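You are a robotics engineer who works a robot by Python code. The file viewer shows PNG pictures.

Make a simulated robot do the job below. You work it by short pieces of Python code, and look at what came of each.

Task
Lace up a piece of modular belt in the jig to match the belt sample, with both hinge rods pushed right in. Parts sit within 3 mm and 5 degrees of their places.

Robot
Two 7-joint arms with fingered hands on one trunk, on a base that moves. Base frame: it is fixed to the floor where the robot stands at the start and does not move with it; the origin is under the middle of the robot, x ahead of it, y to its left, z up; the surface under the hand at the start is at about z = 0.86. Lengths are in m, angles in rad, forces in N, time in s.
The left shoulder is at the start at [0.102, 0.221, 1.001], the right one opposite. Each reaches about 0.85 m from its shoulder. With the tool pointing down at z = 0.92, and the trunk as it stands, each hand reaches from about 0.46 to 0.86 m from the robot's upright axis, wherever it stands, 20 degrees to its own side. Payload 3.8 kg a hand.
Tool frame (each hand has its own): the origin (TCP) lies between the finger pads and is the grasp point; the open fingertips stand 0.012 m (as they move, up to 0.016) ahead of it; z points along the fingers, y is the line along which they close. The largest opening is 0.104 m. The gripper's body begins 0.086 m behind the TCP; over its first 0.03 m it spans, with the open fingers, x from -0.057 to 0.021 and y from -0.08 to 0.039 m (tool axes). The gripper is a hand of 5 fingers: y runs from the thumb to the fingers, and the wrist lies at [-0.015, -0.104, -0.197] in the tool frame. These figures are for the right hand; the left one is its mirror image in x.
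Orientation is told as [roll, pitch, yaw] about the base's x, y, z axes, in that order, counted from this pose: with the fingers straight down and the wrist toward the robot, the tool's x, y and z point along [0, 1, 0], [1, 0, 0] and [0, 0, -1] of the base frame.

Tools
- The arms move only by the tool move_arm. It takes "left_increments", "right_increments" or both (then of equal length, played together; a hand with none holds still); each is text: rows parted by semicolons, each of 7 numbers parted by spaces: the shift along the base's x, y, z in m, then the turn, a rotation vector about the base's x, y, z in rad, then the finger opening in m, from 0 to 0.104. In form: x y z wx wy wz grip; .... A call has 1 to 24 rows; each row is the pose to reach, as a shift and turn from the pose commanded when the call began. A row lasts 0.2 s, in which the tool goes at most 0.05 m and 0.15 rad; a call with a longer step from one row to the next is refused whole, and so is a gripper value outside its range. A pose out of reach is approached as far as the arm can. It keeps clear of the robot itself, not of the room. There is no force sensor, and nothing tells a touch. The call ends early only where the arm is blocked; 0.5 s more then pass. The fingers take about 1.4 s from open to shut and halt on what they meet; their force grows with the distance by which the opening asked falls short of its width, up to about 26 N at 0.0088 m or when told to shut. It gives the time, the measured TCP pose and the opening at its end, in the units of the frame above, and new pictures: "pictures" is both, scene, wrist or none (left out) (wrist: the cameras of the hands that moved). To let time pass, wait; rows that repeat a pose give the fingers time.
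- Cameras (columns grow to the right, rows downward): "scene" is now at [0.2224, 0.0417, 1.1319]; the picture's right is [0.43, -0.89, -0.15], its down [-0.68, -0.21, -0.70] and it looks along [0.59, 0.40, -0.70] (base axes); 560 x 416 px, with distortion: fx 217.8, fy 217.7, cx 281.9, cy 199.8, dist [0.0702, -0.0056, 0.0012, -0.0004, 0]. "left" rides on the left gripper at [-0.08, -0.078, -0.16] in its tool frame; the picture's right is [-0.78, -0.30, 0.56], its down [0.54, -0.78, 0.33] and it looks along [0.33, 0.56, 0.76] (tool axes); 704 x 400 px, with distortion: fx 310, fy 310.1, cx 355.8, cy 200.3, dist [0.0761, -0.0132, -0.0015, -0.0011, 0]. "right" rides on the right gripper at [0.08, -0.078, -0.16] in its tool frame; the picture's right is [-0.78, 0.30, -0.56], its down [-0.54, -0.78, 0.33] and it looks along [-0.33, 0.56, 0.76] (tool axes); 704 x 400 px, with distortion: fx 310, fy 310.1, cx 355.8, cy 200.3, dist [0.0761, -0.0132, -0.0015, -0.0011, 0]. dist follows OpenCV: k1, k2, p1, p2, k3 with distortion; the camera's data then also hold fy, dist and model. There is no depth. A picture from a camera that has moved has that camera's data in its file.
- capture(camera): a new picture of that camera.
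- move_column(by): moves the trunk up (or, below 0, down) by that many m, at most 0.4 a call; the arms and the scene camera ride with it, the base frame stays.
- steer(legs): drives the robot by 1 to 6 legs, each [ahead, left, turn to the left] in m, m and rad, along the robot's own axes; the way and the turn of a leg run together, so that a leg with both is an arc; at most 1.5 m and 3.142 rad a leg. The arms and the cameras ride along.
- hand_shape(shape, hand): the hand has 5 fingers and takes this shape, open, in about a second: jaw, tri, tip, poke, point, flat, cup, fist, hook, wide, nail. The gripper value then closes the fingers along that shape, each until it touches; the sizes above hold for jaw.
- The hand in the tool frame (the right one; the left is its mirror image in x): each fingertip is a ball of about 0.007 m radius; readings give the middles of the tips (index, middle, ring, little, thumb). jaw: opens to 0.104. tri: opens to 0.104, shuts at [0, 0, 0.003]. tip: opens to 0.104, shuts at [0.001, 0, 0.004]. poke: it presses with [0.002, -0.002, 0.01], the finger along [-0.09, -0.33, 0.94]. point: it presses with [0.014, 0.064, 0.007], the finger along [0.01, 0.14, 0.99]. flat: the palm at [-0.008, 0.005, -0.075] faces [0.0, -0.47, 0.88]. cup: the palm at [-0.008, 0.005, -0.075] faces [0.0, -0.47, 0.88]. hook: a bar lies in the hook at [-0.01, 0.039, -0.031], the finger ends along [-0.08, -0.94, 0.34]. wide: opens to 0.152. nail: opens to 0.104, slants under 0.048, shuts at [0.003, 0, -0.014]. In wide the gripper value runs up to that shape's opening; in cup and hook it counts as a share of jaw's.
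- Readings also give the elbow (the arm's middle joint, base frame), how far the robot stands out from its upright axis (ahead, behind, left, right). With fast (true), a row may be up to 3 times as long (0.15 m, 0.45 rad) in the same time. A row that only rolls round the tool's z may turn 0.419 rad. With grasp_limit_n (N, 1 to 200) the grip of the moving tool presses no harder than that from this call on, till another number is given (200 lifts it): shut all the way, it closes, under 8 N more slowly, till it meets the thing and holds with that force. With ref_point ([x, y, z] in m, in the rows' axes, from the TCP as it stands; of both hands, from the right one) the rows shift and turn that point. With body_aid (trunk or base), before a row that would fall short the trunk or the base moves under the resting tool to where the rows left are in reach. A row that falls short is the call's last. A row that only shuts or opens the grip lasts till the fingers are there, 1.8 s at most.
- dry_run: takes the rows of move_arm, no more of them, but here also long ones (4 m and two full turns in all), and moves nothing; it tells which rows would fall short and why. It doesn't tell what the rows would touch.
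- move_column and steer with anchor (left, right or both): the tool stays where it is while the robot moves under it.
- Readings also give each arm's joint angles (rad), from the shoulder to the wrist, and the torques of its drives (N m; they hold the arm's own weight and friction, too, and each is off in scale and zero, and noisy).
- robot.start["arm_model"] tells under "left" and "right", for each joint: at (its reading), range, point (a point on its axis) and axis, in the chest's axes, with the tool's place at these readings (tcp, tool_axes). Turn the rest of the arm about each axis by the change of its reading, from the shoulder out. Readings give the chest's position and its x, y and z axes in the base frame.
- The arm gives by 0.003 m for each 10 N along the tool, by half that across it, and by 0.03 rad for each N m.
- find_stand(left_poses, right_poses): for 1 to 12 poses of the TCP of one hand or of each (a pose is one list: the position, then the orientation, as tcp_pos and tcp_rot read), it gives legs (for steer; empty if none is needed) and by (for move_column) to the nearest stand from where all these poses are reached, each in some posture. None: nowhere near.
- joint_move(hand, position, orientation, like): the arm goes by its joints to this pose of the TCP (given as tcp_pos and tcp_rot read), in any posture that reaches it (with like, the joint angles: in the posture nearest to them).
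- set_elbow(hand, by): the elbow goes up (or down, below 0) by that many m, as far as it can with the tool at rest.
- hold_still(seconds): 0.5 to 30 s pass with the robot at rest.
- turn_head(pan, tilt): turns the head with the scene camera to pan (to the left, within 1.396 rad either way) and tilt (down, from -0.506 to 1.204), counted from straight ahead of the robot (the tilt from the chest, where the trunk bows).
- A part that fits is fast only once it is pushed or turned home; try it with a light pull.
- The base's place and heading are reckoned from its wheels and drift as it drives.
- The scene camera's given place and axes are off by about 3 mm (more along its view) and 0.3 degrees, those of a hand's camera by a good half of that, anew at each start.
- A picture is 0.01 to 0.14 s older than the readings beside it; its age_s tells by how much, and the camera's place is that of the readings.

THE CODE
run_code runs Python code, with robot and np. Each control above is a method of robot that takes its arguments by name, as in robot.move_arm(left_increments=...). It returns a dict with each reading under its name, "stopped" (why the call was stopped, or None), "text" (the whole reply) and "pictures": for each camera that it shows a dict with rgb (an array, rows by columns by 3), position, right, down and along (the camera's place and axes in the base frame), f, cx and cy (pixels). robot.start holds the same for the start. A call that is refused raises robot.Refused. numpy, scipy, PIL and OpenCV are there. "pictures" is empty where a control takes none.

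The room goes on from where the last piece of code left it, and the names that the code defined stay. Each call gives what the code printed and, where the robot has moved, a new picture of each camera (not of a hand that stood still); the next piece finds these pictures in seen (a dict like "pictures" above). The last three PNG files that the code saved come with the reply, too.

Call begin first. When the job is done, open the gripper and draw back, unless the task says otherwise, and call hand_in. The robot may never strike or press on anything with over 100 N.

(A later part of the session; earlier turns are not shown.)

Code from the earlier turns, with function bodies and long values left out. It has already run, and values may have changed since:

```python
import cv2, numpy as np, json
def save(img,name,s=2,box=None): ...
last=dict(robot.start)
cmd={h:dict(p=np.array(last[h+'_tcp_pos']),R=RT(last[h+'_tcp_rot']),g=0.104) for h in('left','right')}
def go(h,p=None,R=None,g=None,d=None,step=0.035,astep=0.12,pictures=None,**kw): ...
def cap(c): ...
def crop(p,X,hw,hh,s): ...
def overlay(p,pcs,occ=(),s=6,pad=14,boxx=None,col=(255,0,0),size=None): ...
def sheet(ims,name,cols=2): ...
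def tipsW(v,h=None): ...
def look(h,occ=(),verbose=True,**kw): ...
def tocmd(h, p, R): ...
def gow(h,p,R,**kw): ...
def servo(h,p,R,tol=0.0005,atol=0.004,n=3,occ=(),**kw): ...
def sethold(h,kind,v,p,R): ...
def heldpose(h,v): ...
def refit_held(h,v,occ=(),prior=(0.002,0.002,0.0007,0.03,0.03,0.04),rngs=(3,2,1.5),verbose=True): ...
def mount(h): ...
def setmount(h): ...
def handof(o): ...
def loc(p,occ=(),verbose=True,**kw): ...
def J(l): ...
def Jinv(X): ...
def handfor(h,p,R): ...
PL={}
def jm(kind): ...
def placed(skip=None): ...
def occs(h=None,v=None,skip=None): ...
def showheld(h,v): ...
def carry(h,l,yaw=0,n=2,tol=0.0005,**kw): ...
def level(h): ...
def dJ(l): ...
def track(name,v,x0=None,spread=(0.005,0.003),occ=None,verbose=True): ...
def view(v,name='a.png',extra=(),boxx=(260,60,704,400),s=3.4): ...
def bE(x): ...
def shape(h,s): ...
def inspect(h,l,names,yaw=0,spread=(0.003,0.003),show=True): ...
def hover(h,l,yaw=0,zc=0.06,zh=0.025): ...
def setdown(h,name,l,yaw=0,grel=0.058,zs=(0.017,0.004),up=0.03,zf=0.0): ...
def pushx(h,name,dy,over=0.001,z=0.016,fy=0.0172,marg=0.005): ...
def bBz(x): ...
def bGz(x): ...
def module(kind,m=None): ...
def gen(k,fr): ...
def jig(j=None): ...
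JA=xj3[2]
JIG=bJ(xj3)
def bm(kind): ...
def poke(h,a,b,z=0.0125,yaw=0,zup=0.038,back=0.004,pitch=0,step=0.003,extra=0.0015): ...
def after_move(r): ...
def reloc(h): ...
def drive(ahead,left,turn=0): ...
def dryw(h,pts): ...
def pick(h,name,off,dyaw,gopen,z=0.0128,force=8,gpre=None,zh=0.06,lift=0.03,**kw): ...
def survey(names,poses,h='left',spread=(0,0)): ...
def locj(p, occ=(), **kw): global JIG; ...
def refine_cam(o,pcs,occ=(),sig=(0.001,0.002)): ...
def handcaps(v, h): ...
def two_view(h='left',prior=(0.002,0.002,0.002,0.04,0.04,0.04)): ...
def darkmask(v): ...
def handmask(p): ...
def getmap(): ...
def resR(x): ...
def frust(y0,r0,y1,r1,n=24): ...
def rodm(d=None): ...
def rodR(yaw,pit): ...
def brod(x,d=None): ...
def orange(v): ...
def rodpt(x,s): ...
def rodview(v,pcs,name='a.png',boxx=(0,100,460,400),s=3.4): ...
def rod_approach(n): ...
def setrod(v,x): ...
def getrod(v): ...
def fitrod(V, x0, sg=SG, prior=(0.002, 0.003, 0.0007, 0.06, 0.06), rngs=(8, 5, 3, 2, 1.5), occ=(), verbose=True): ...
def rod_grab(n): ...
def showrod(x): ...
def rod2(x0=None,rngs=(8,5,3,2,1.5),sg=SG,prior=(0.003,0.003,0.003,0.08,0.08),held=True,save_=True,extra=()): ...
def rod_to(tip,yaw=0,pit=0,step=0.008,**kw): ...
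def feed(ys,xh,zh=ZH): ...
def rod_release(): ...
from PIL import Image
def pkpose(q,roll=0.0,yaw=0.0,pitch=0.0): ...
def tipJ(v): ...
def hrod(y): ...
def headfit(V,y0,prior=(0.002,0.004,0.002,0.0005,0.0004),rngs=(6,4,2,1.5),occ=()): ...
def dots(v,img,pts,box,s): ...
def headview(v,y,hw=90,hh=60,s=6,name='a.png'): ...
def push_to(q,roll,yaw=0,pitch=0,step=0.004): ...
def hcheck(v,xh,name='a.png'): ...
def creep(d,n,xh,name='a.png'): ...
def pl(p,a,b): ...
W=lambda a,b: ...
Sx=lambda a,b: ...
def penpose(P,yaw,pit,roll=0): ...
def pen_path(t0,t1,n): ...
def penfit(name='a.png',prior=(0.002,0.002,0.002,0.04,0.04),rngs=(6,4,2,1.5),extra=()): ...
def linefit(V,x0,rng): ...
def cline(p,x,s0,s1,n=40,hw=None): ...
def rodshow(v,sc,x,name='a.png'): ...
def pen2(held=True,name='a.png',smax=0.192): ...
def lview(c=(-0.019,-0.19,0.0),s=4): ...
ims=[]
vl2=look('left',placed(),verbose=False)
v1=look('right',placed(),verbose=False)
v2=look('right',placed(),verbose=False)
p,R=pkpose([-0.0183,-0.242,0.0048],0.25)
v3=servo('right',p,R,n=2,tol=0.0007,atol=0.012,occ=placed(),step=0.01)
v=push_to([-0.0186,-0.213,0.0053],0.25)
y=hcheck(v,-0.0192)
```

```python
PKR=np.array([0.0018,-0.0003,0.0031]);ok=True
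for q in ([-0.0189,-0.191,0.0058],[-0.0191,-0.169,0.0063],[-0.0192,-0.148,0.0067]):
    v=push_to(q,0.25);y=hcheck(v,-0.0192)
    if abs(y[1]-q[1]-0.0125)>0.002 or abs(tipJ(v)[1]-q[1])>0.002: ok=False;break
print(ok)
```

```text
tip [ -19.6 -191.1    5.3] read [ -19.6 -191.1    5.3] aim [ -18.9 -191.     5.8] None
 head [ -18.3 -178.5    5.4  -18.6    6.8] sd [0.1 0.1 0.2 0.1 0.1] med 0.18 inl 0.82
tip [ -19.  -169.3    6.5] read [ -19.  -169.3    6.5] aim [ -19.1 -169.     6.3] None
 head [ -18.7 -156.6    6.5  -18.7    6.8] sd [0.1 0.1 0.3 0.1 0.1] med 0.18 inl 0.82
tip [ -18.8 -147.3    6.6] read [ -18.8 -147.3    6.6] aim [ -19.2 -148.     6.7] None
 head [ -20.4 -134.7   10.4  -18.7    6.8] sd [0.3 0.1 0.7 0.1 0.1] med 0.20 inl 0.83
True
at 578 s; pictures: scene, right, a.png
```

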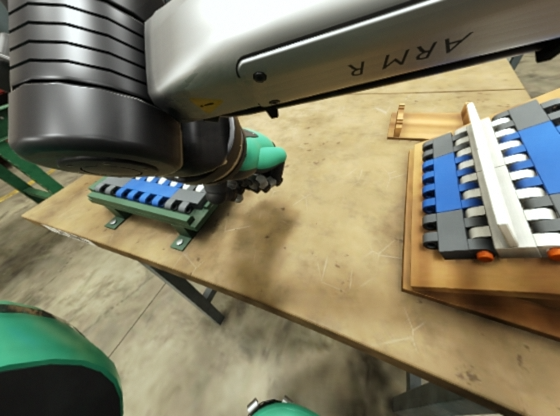

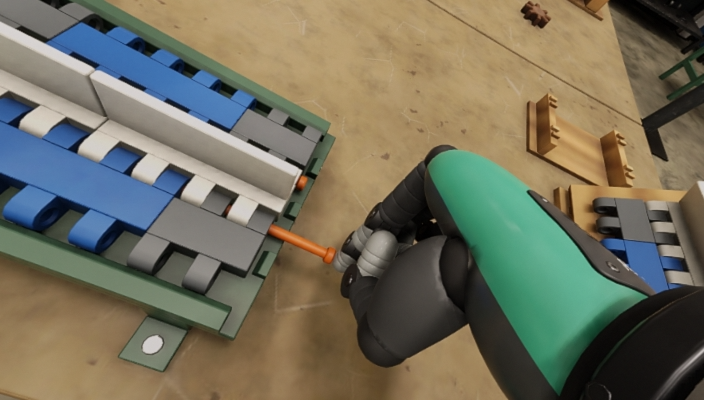

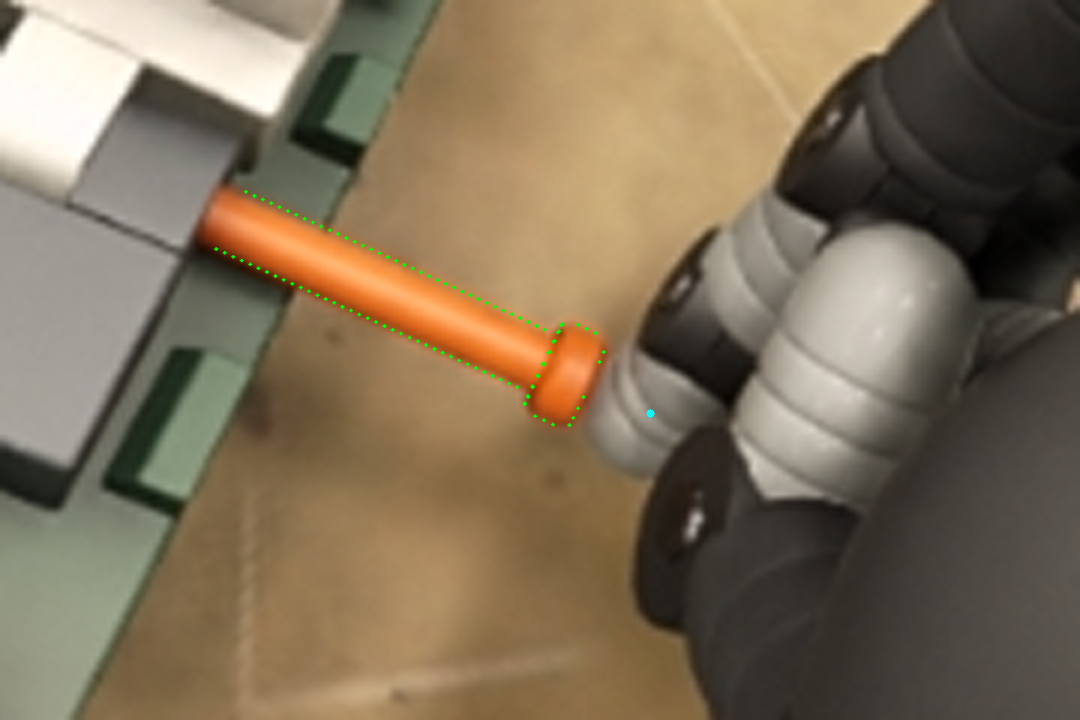

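```python
go('right',d=dJ([0,-0.005,0]));look('right',placed(),verbose=False)
p,R=pkpose([-0.0188,-0.153,0.0075],0.5)
v=servo('right',p,R,n=2,tol=0.0007,atol=0.012,occ=placed(),astep=0.06)
v=push_to([-0.0188,-0.133,0.0085],0.5)
v=push_to([-0.0188,-0.120,0.009],0.5,step=0.003);y=hcheck(v,-0.0188)
lag0=np.array(last['right_tcp_pos'])-cmd['right']['p'];print(lag0,np.round(last['right_joint torques'],1))
```

```text
servo err mm [ 1.5 -0.1  1.1] rot [-0.0021  0.0059  0.003 ]
 servo err mm [-0.9 -0.1 -0.7] rot [ 0.0016 -0.0016  0.0035]
tip [ -18.8 -133.     7.9] read [ -18.8 -133.     7.9] aim [ -18.8 -133.     8.5] None
tip [ -19.  -120.8    9. ] read [ -19.  -120.8    9. ] aim [ -18.8 -120.     9. ] None
 head [ -18.7 -108.6    5.2  -18.8    6.8] sd [0.4 0.5 0.8 0.1 0.1] med 0.61 inl 0.49
[-0.0034 -0.0511 -0.0133] [10.1  2.9  7.6 -1.8 -0.8 -0.   0. ]
at 585 s; pictures: scene, right, a.png
```

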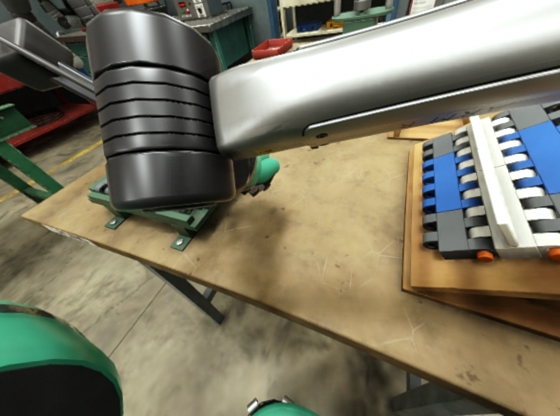

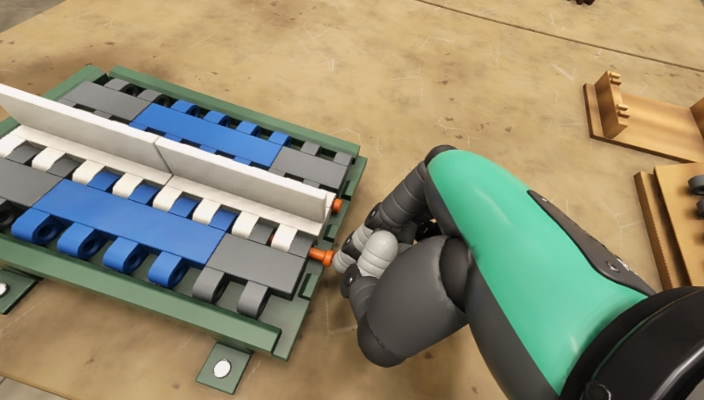

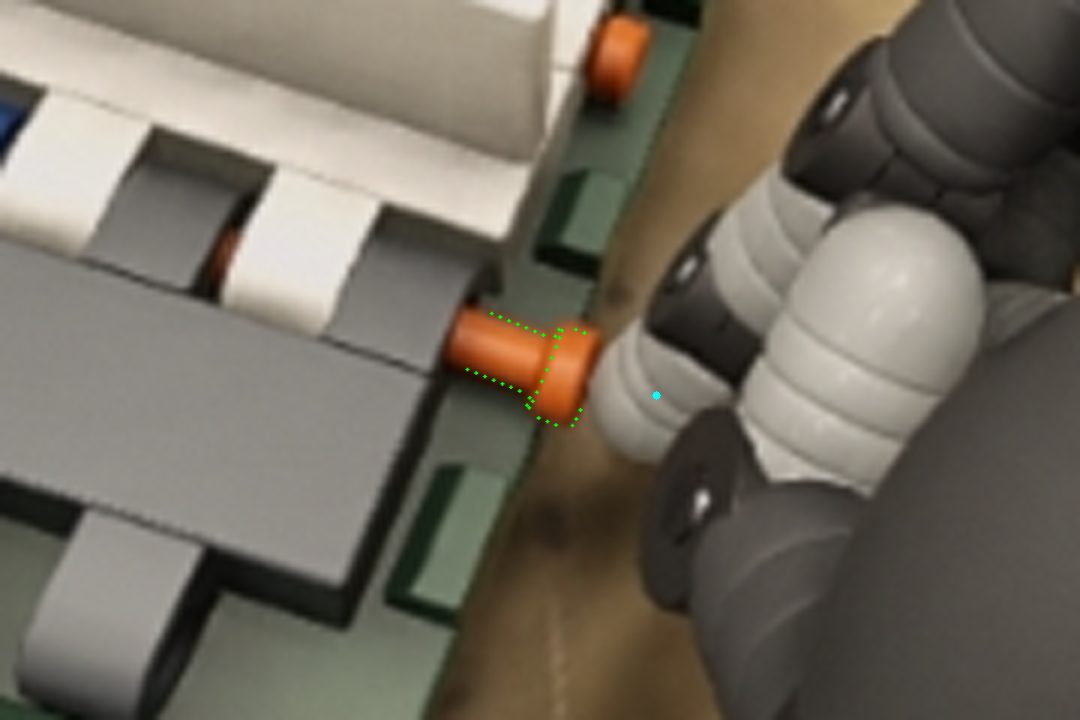

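```python
def creep(d,n,xh,lag0,name='a.png',lim=0.0028):
    ims=[]
    for i in range(n):
        r=go('right',d=dJ(d),step=0.002);v=look('right',placed(),verbose=False)
        lag=(np.array(last['right_tcp_pos'])-cmd['right']['p'])-lag0
        print('tip',np.round(tipJ(v)*1000,1),'read',np.round(Jinv(tipsW(v))[0]*1000,1),'lag',np.round(lag*1000,1),'tq',np.round(last['right_joint torques'],1),r.get('stopped'))
        ims.append(crop(v,J([xh,-0.104,0.007]),60,45,5))
        if r.get('stopped') or abs(lag[1])>lim or last['right_joint torques'][5]<-0.9: break
    sheet(ims,name,2);return v
v=creep([0,0.002,0],5,-0.0188,lag0)
```

```text
tip [ -19.6 -118.7    9.5] read [ -19.6 -118.7    9.5] lag [-1.2  0.5  0.6] tq [10.9  2.9  7.9 -1.8 -0.7  0.   0. ] None
tip [ -18.7 -117.2    9.1] read [ -18.7 -117.2    9.1] lag [-0.  -2.4  0.9] tq [10.5  2.5  8.  -1.2 -0.7  0.1  0. ] None
tip [ -18.7 -114.8    8.8] read [ -18.7 -114.8    8.8] lag [ 1.1 -1.3  0.4] tq [10.2  2.8  7.7 -1.6 -0.7 -0.  -0. ] None
tip [ -18.8 -112.7    8.9] read [ -18.8 -112.7    8.9] lag [0.5 0.2 0.4] tq [10.   2.8  7.6 -2.  -0.7 -0.1 -0. ] None
tip [ -18.8 -111.1    8.7] read [ -18.8 -111.1    8.7] lag [ 0.6 -2.3  0.2] tq [10.   2.9  7.6 -1.8 -0.7 -0.1  0. ] None
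at 588 s; pictures: scene, right, a.png
```

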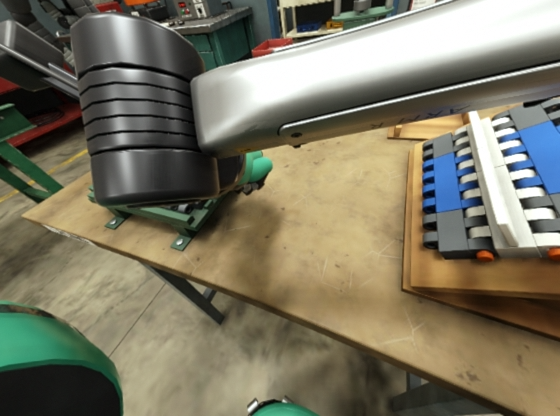

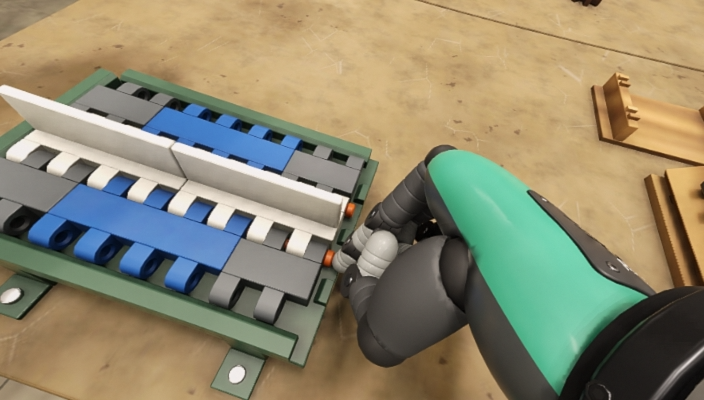

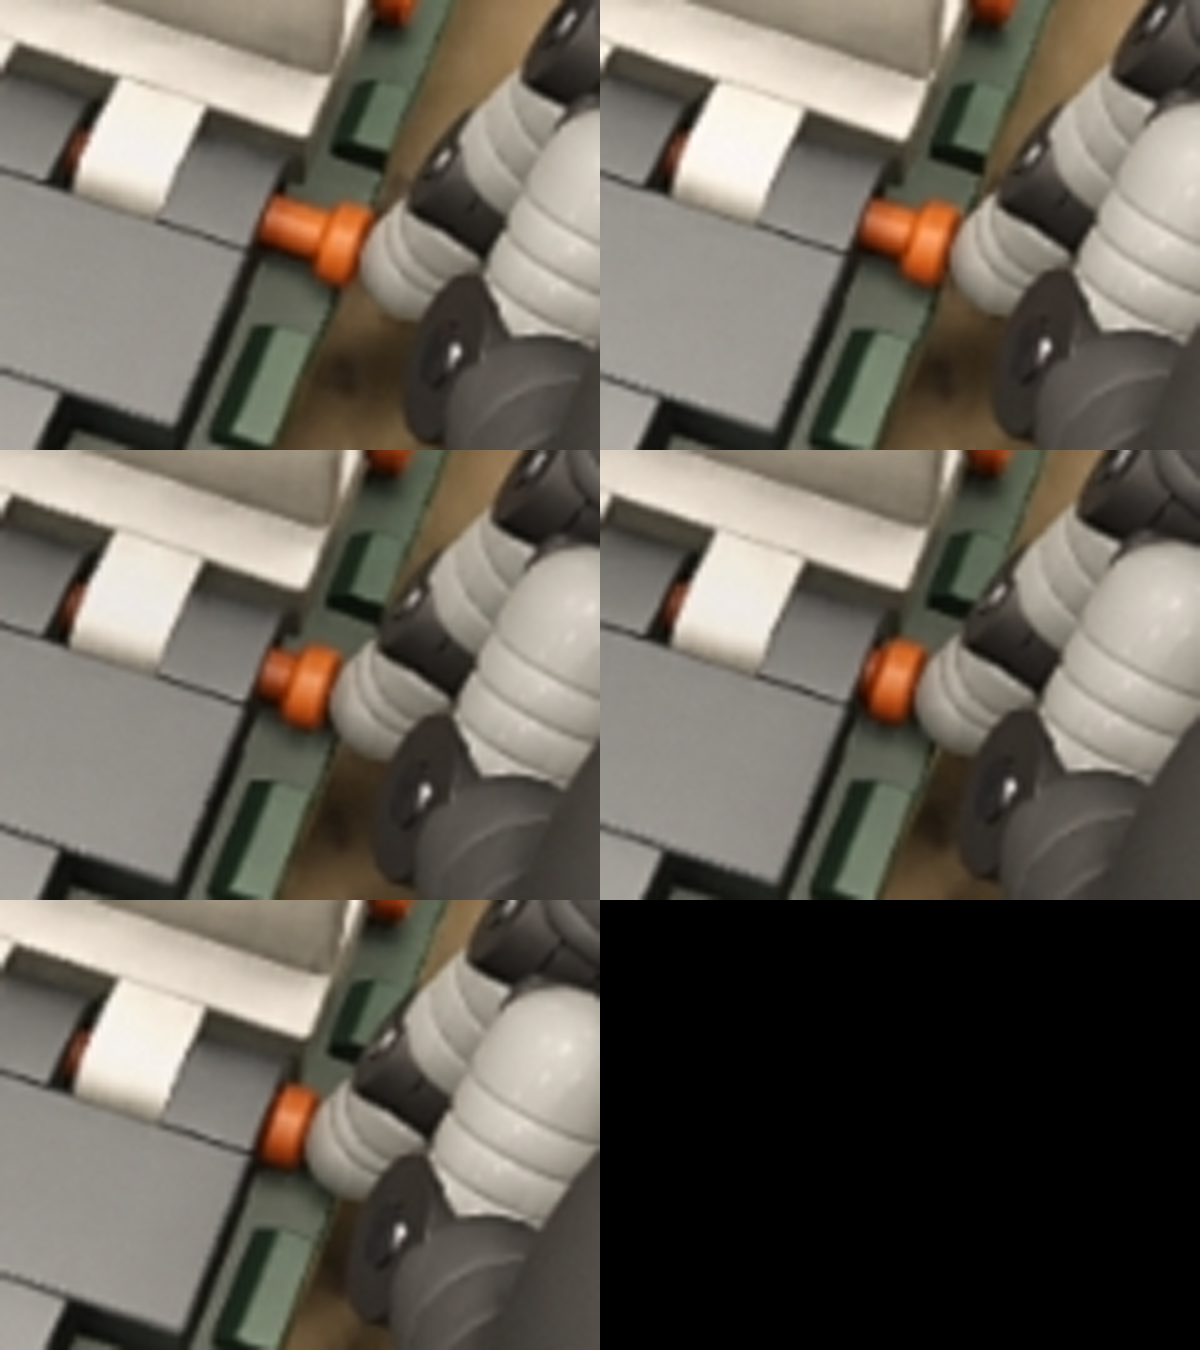

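```python
v=creep([0,0.001,0],5,-0.0188,lag0,lim=0.005)
go('right',d=dJ([0,-0.012,0.0]),step=0.004);go('right',d=dJ([0,-0.004,0.012]),step=0.012)
v=look('right',placed(),verbose=False);print(Jinv(v['position']))
Image.fromarray(crop(v,J([0.0,-0.095,0.007]),80,60,8)).save('b.png')
```

```text
tip [ -18.8 -110.3    9.1] read [ -18.8 -110.3    9.1] lag [ 0.5 -1.5  0.4] tq [10.7  2.8  8.2 -1.8 -0.7 -0.2 -0. ] None
tip [ -18.8 -110.4    9.5] read [ -18.5 -109.4    9.9] lag [ 0.7 -2.5  0.8] tq [10.7  2.5  8.6 -1.9 -0.9 -0.6  0. ] None
tip [ -18.2 -109.9    9.1] read [ -17.7 -109.7    9.9] lag [ 1.6 -2.   1. ] tq [10.   1.8  8.8 -1.8 -1.  -1.1  0.1] None
[-0.0935 -0.1326  0.1998]
at 591 s; pictures: scene, right, a.png, b.png
```

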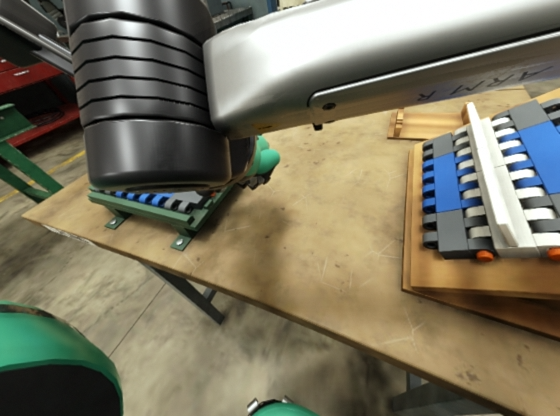

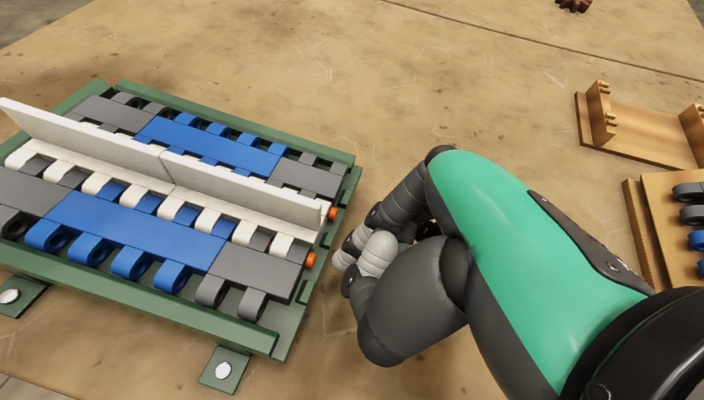

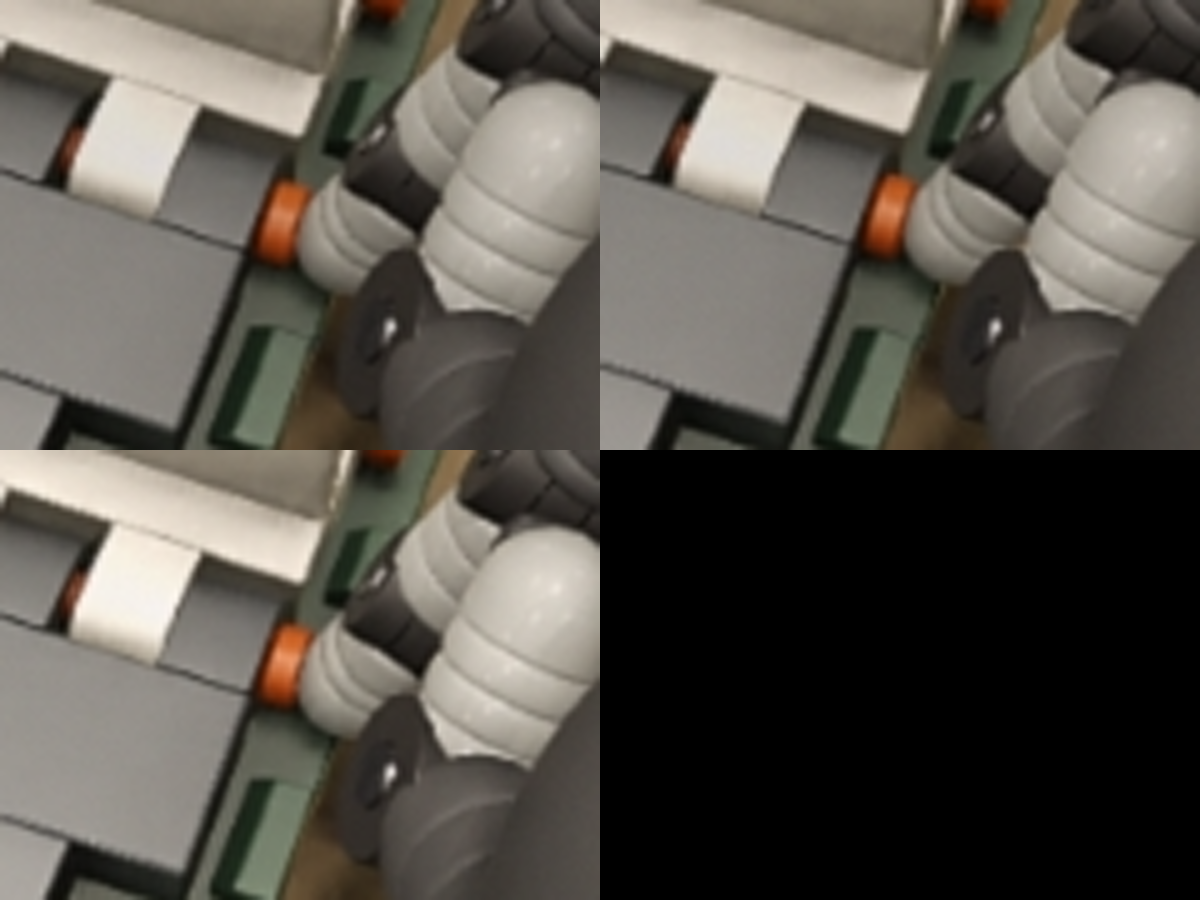

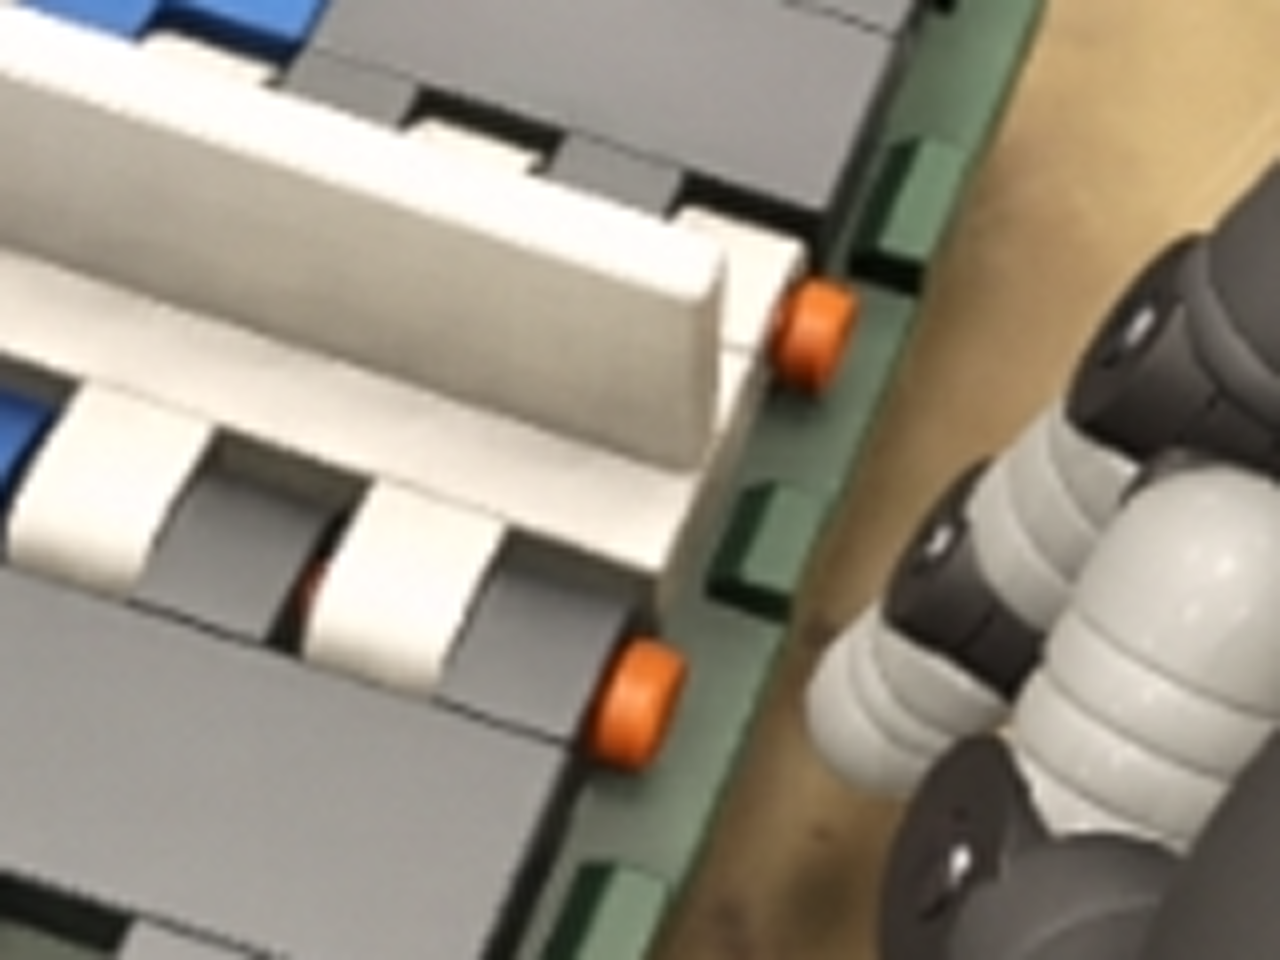

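```python
vr1=v
go('right',d=dJ([0,-0.03,0.04]),step=0.02);vr2=look('right',placed(),verbose=False)
gow('right',[0.47,0.08,1.04],[0.1,0,JA]);look('right',verbose=False)
look('left',placed(),verbose=False)
Vs=[]
for l,y_ in [([0.06,0.11,0.09],0),([0.05,0.03,0.09],0),([0.02,-0.03,0.075],-0.1),([0.03,-0.02,0.085],-1.2)]:
    gow('left',J(l),[0,0,JA+y_]);Vs.append(look('left',placed(),verbose=False))
for n in PL:
    track(n,Vs+[vr1,vr2],spread=(0,0.0015))
sheet([overlay(v,JIG+placed(),size=(900,700)) for v in Vs],'a.png')
```

```text
G2 fit n 535 med px 0.17 inl 0.92 x [37.71 76.81  4.65] sd [0.04 0.04 1.9 ]
B2 fit n 1467 med px 0.24 inl 0.85 x [37.98  0.61  5.15] sd [0.02 0.02 0.69]
G4 fit n 756 med px 0.21 inl 0.88 x [ 38.34 -75.28  14.95] sd [0.03 0.03 1.41]
G3 fit n 388 med px 0.33 inl 0.71 x [-38.38  76.93   0.69] sd [0.06 0.05 2.97]
B1 fit n 1772 med px 0.30 inl 0.79 x [-38.17   1.25   7.68] sd [0.02 0.02 0.51]
G1 fit n 1099 med px 0.29 inl 0.80 x [-38.08 -74.56  20.41] sd [0.02 0.02 1.11]
W1 fit n 2379 med px 0.29 inl 0.79 x [  0.25 -49.56   2.97] sd [0.02 0.02 0.5 ]
W2 fit n 2068 med px 0.26 inl 0.79 x [-0.47 51.55  3.92] sd [0.02 0.02 0.53]
at 600 s; pictures: scene, right, left, a.png
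```

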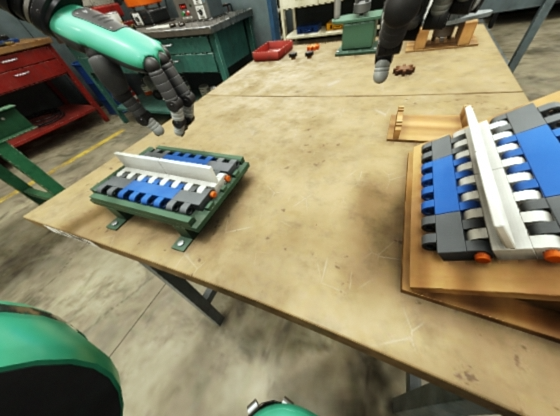

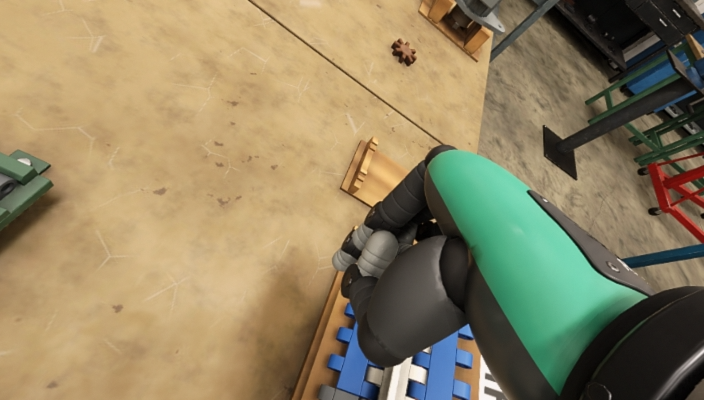

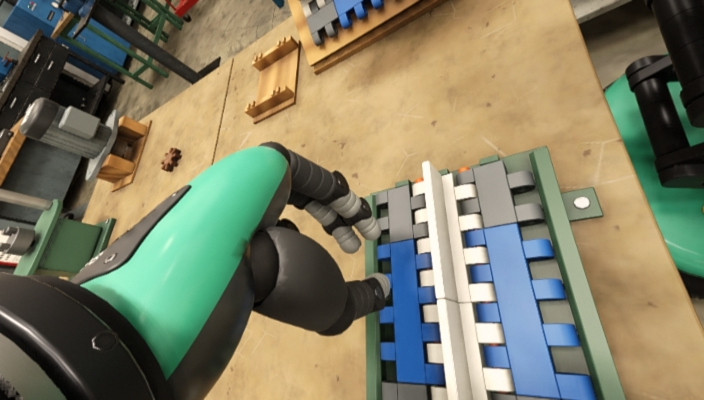

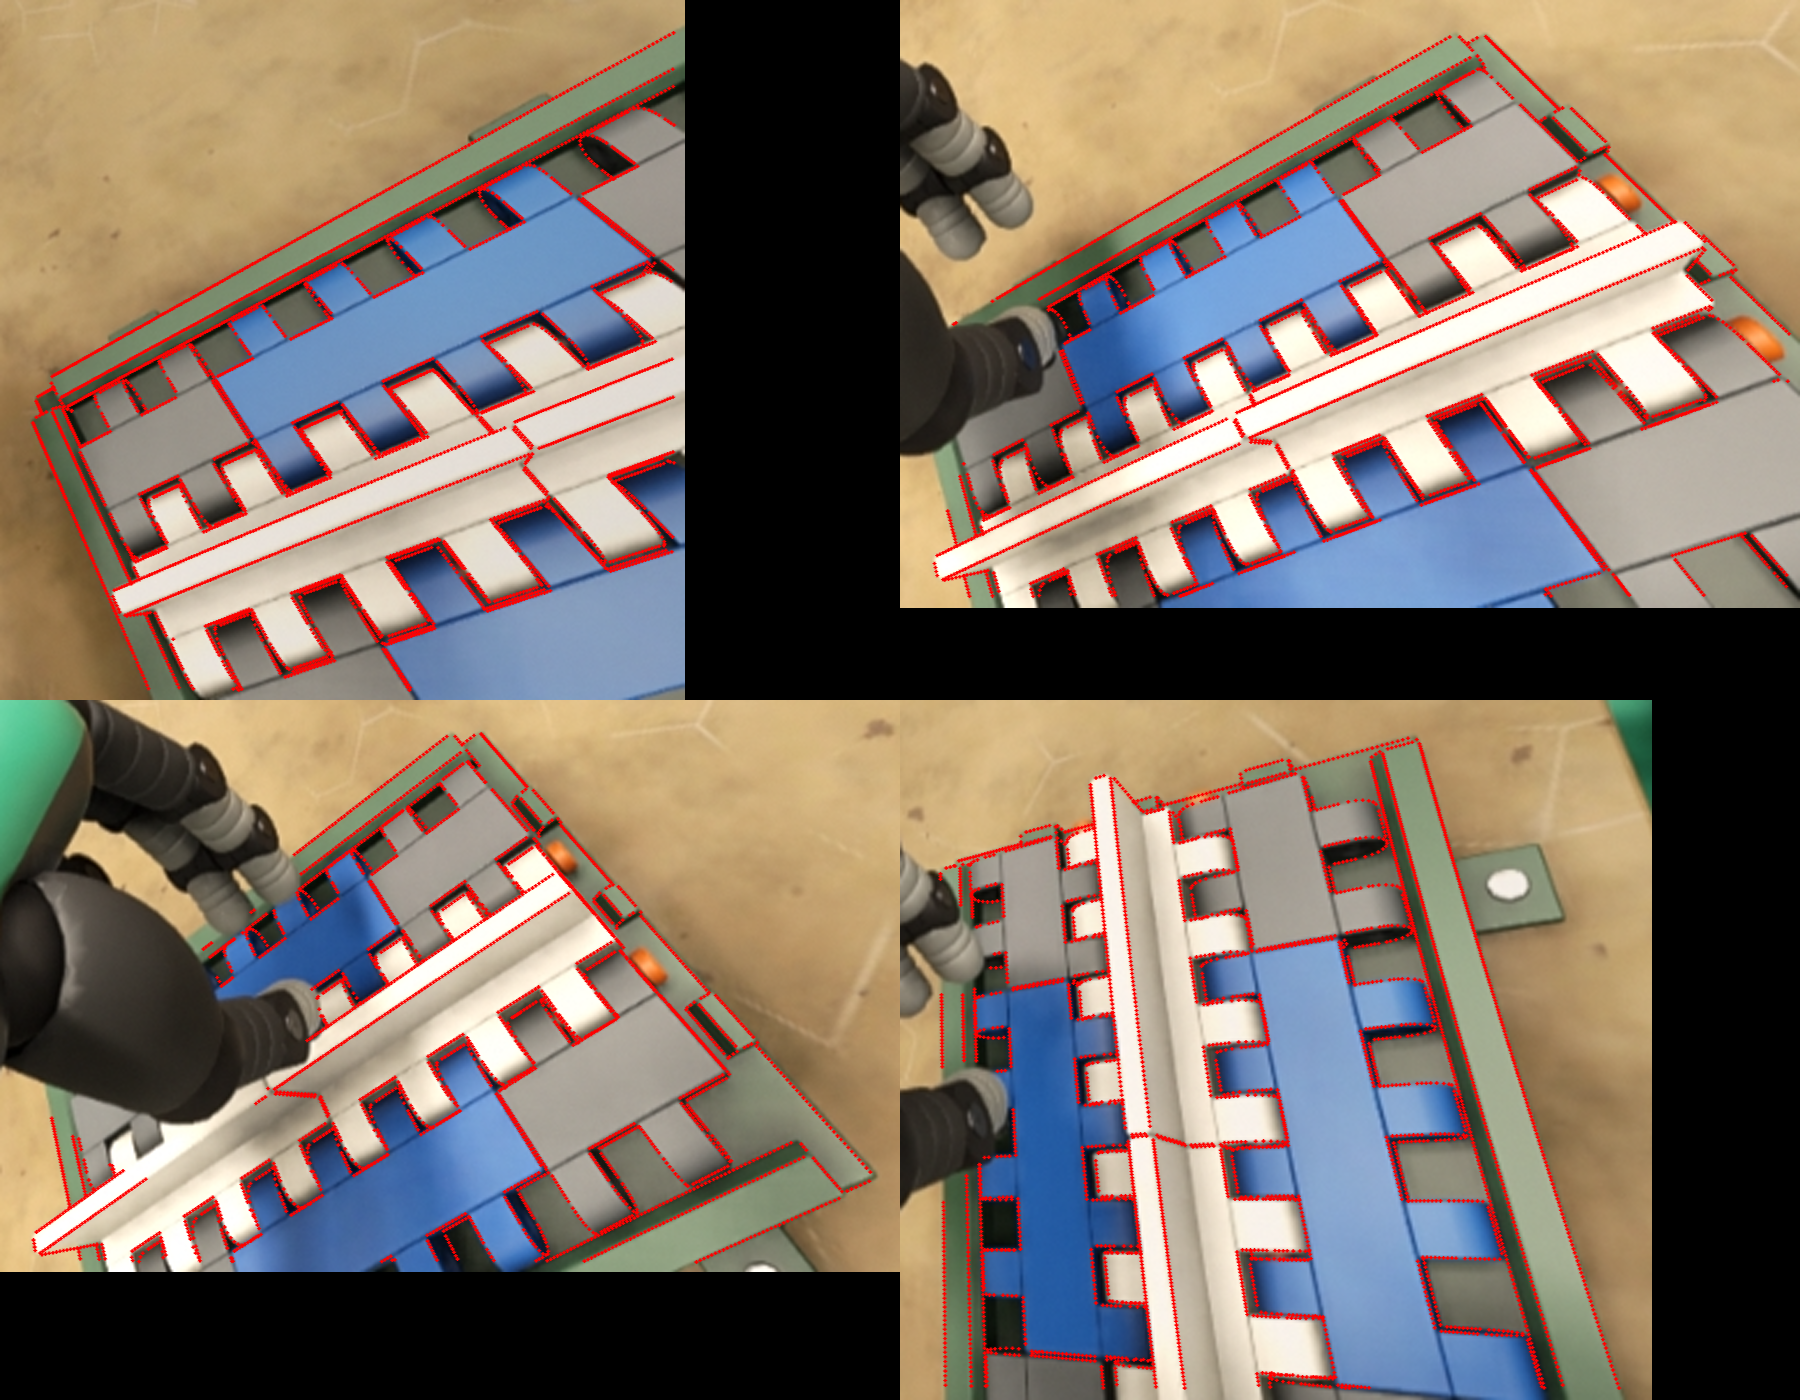

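```python
gow('left',J([0.085,-0.02,0.065]),[0,0,JA]);va=look('left',placed(),verbose=False);print(Jinv(va['position']))
gow('left',J([0.06,0.0,0.1]),[0,0,JA]);look('left',placed(),verbose=False)
gow('left',J([0.06,0.165,0.075]),[0,0,JA]);vb=look('left',placed(),verbose=False);print(Jinv(vb['position']))
a=crop(va,J([0,-0.098,0.007]),60,45,9);a2=crop(Vs[2],J([0,-0.098,0.007]),60,45,9);b=crop(vb,J([0,0.08,0.007]),72,54,7.5)
sheet([a,a2],'a.png',1);Image.fromarray(b).save('b.png')
```

```text
[ 0.0082 -0.0992  0.2248]
[-0.0164  0.0857  0.2339]
at 605 s; pictures: scene, left, a.png, b.png
```

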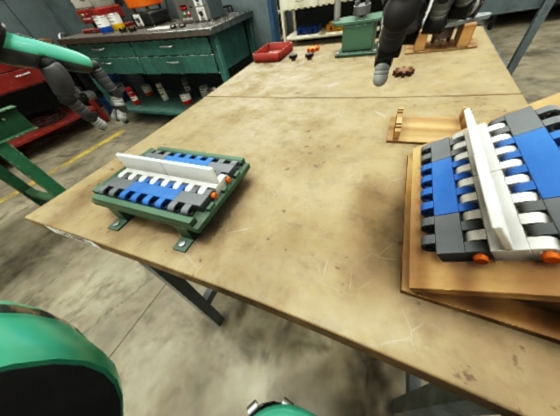

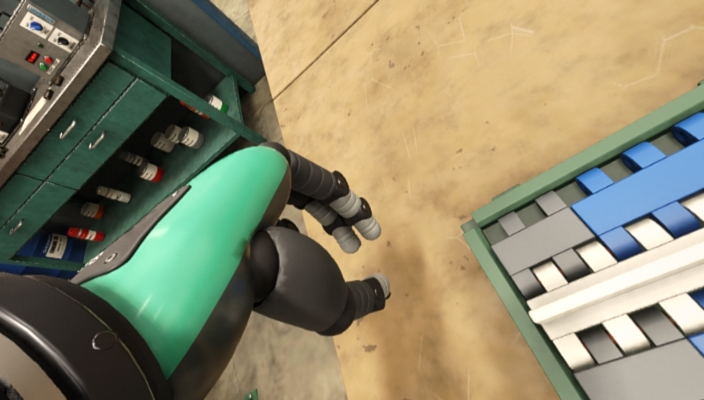

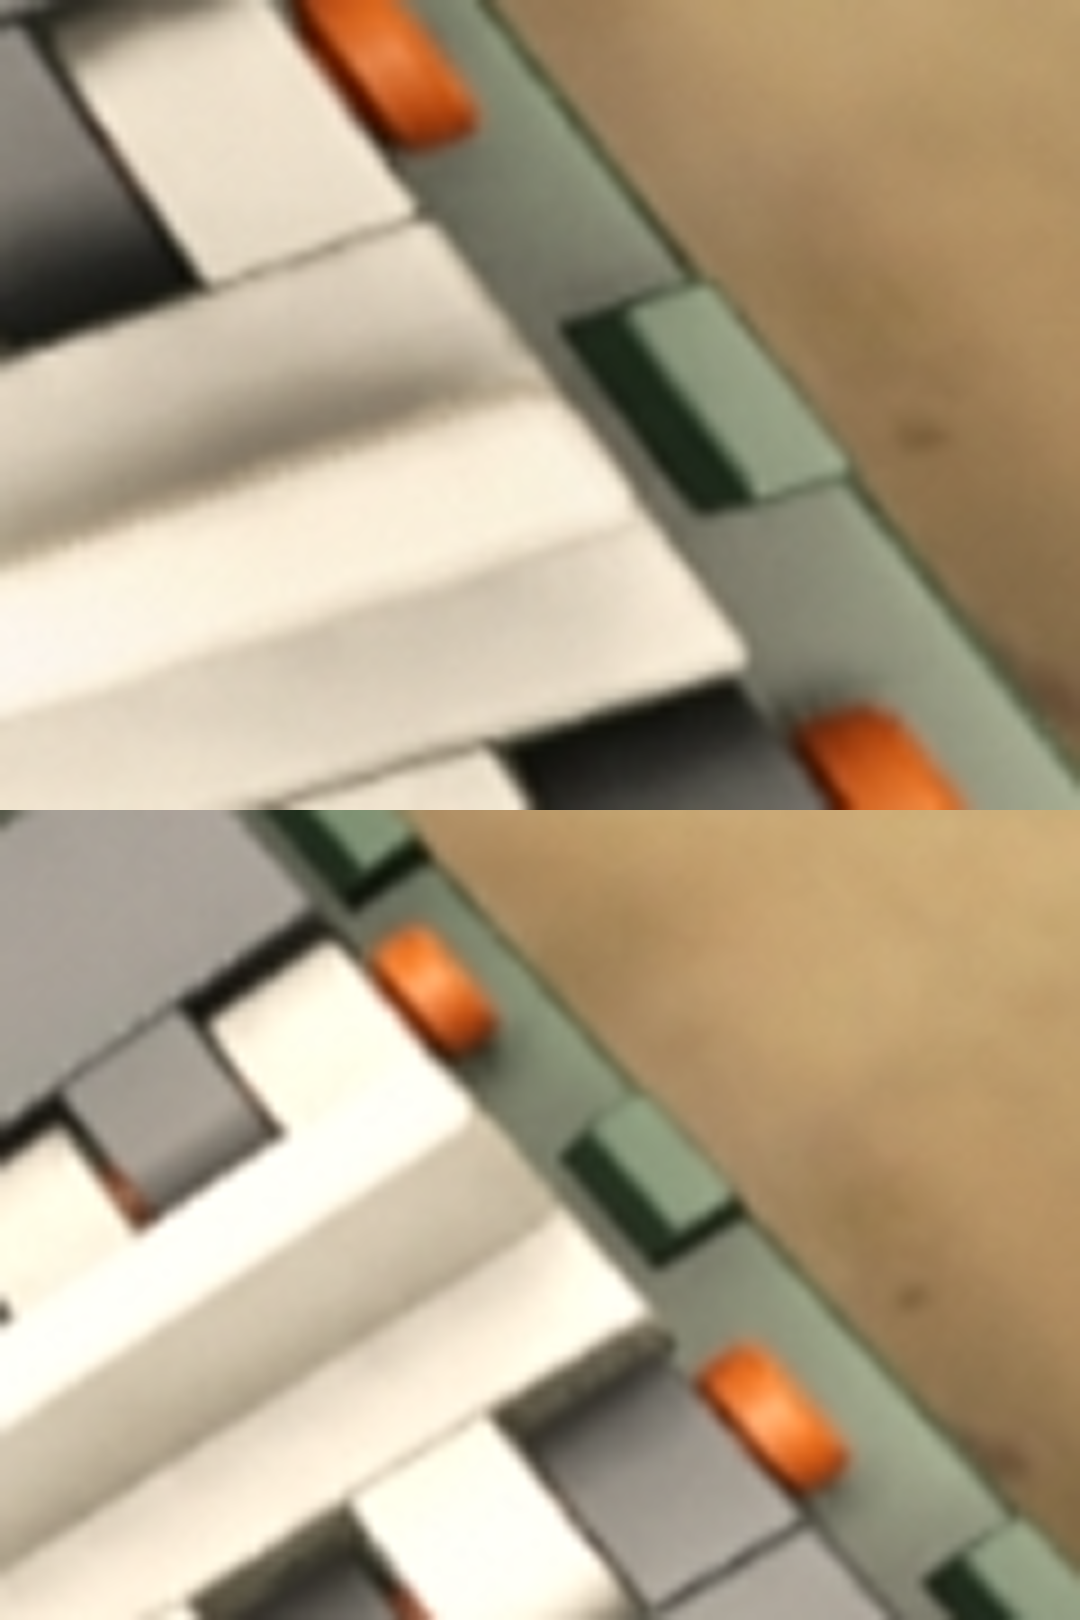

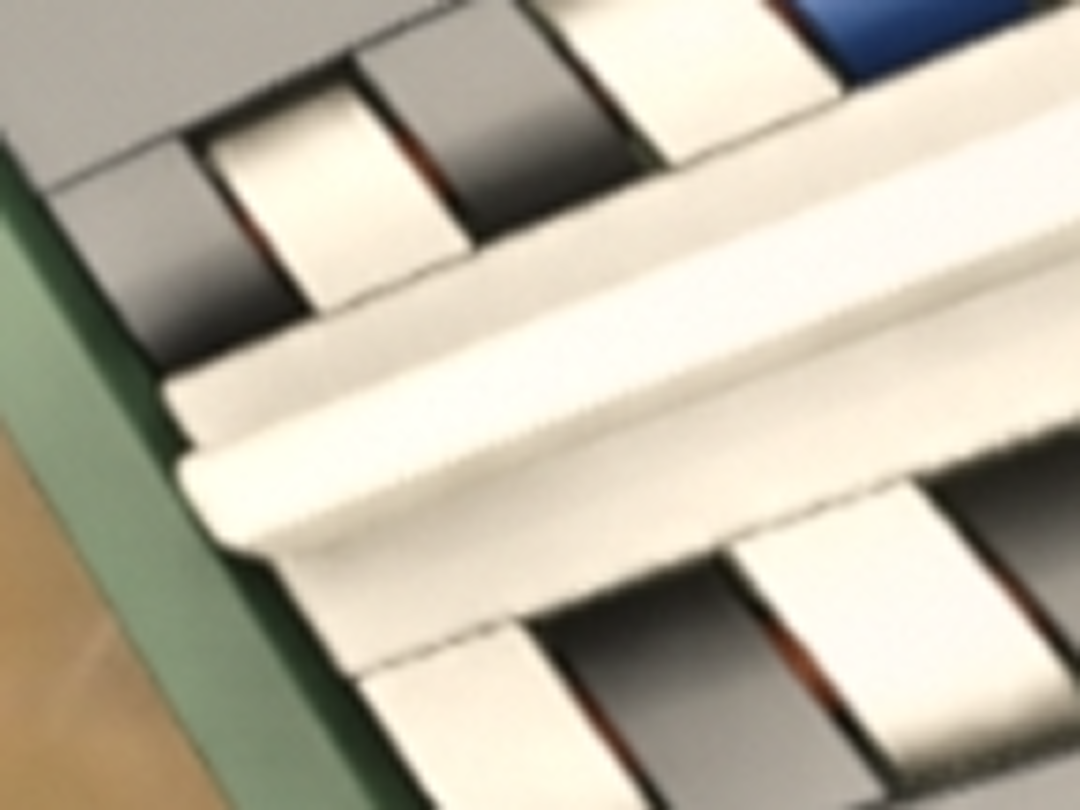

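```python
gow('left',[0.46,0.56,1.08],[0,0,-0.5]);look('left',placed(),verbose=False)
look('right',verbose=False)
pts=[([0.52,-0.02,1.10],[0.0,0,JA]),([0.54,-0.12,1.12],[0.0,0,JA])];print(dryw('right',pts))
gow('right',[0.48,0.07,1.10],[0,0,JA]);look('right',verbose=False)
shape('left','jaw');shape('right','jaw');look('right',verbose=False)
gow('right',[0.53,-0.13,1.12],[0,0,JA]);robot.hold_still(seconds=1.0)
vs=cap('right');vl=look('left',placed(),verbose=False);sc=cap('scene')
sheet([cv2.resize(vs['rgb'],None,fx=2,fy=2,interpolation=cv2.INTER_CUBIC),cv2.resize(vl['rgb'],None,fx=2,fy=2,interpolation=cv2.INTER_CUBIC)],'a.png',1)
save(sc['rgb'],'b.png',2.5)
for n in PL: track(n,[vl]+Vs,spread=(0,0))
print(last['left_opening'],last['right_opening'])
```

```text
every row is in reach
G2 fit n 472 med px 0.21 inl 0.89 x [37.73 76.85  6.04] sd [0.04 0.04 2.01]
B2 fit n 1370 med px 0.23 inl 0.84 x [38.    0.62  6.22] sd [0.02 0.02 0.67]
G4 fit n 676 med px 0.23 inl 0.87 x [ 38.4  -75.26  17.05] sd [0.03 0.03 1.47]
G3 fit n 300 med px 0.39 inl 0.75 x [-38.84  76.92   5.98] sd [0.09 0.05 3.23]
B1 fit n 1135 med px 0.29 inl 0.78 x [-38.2    1.33   7.69] sd [0.02 0.02 0.62]
G1 fit n 667 med px 0.31 inl 0.76 x [-38.07 -74.49  21.45] sd [0.03 0.03 1.33]
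W1 fit n 1902 med px 0.34 inl 0.76 x [  0.44 -49.56   1.58] sd [0.02 0.02 0.56]
W2 fit n 1922 med px 0.36 inl 0.78 x [-0.31 51.55  2.3 ] sd [0.02 0.02 0.6 ]
0.0983 0.1014
at 613 s; pictures: scene, right, left, a.png, b.png
```

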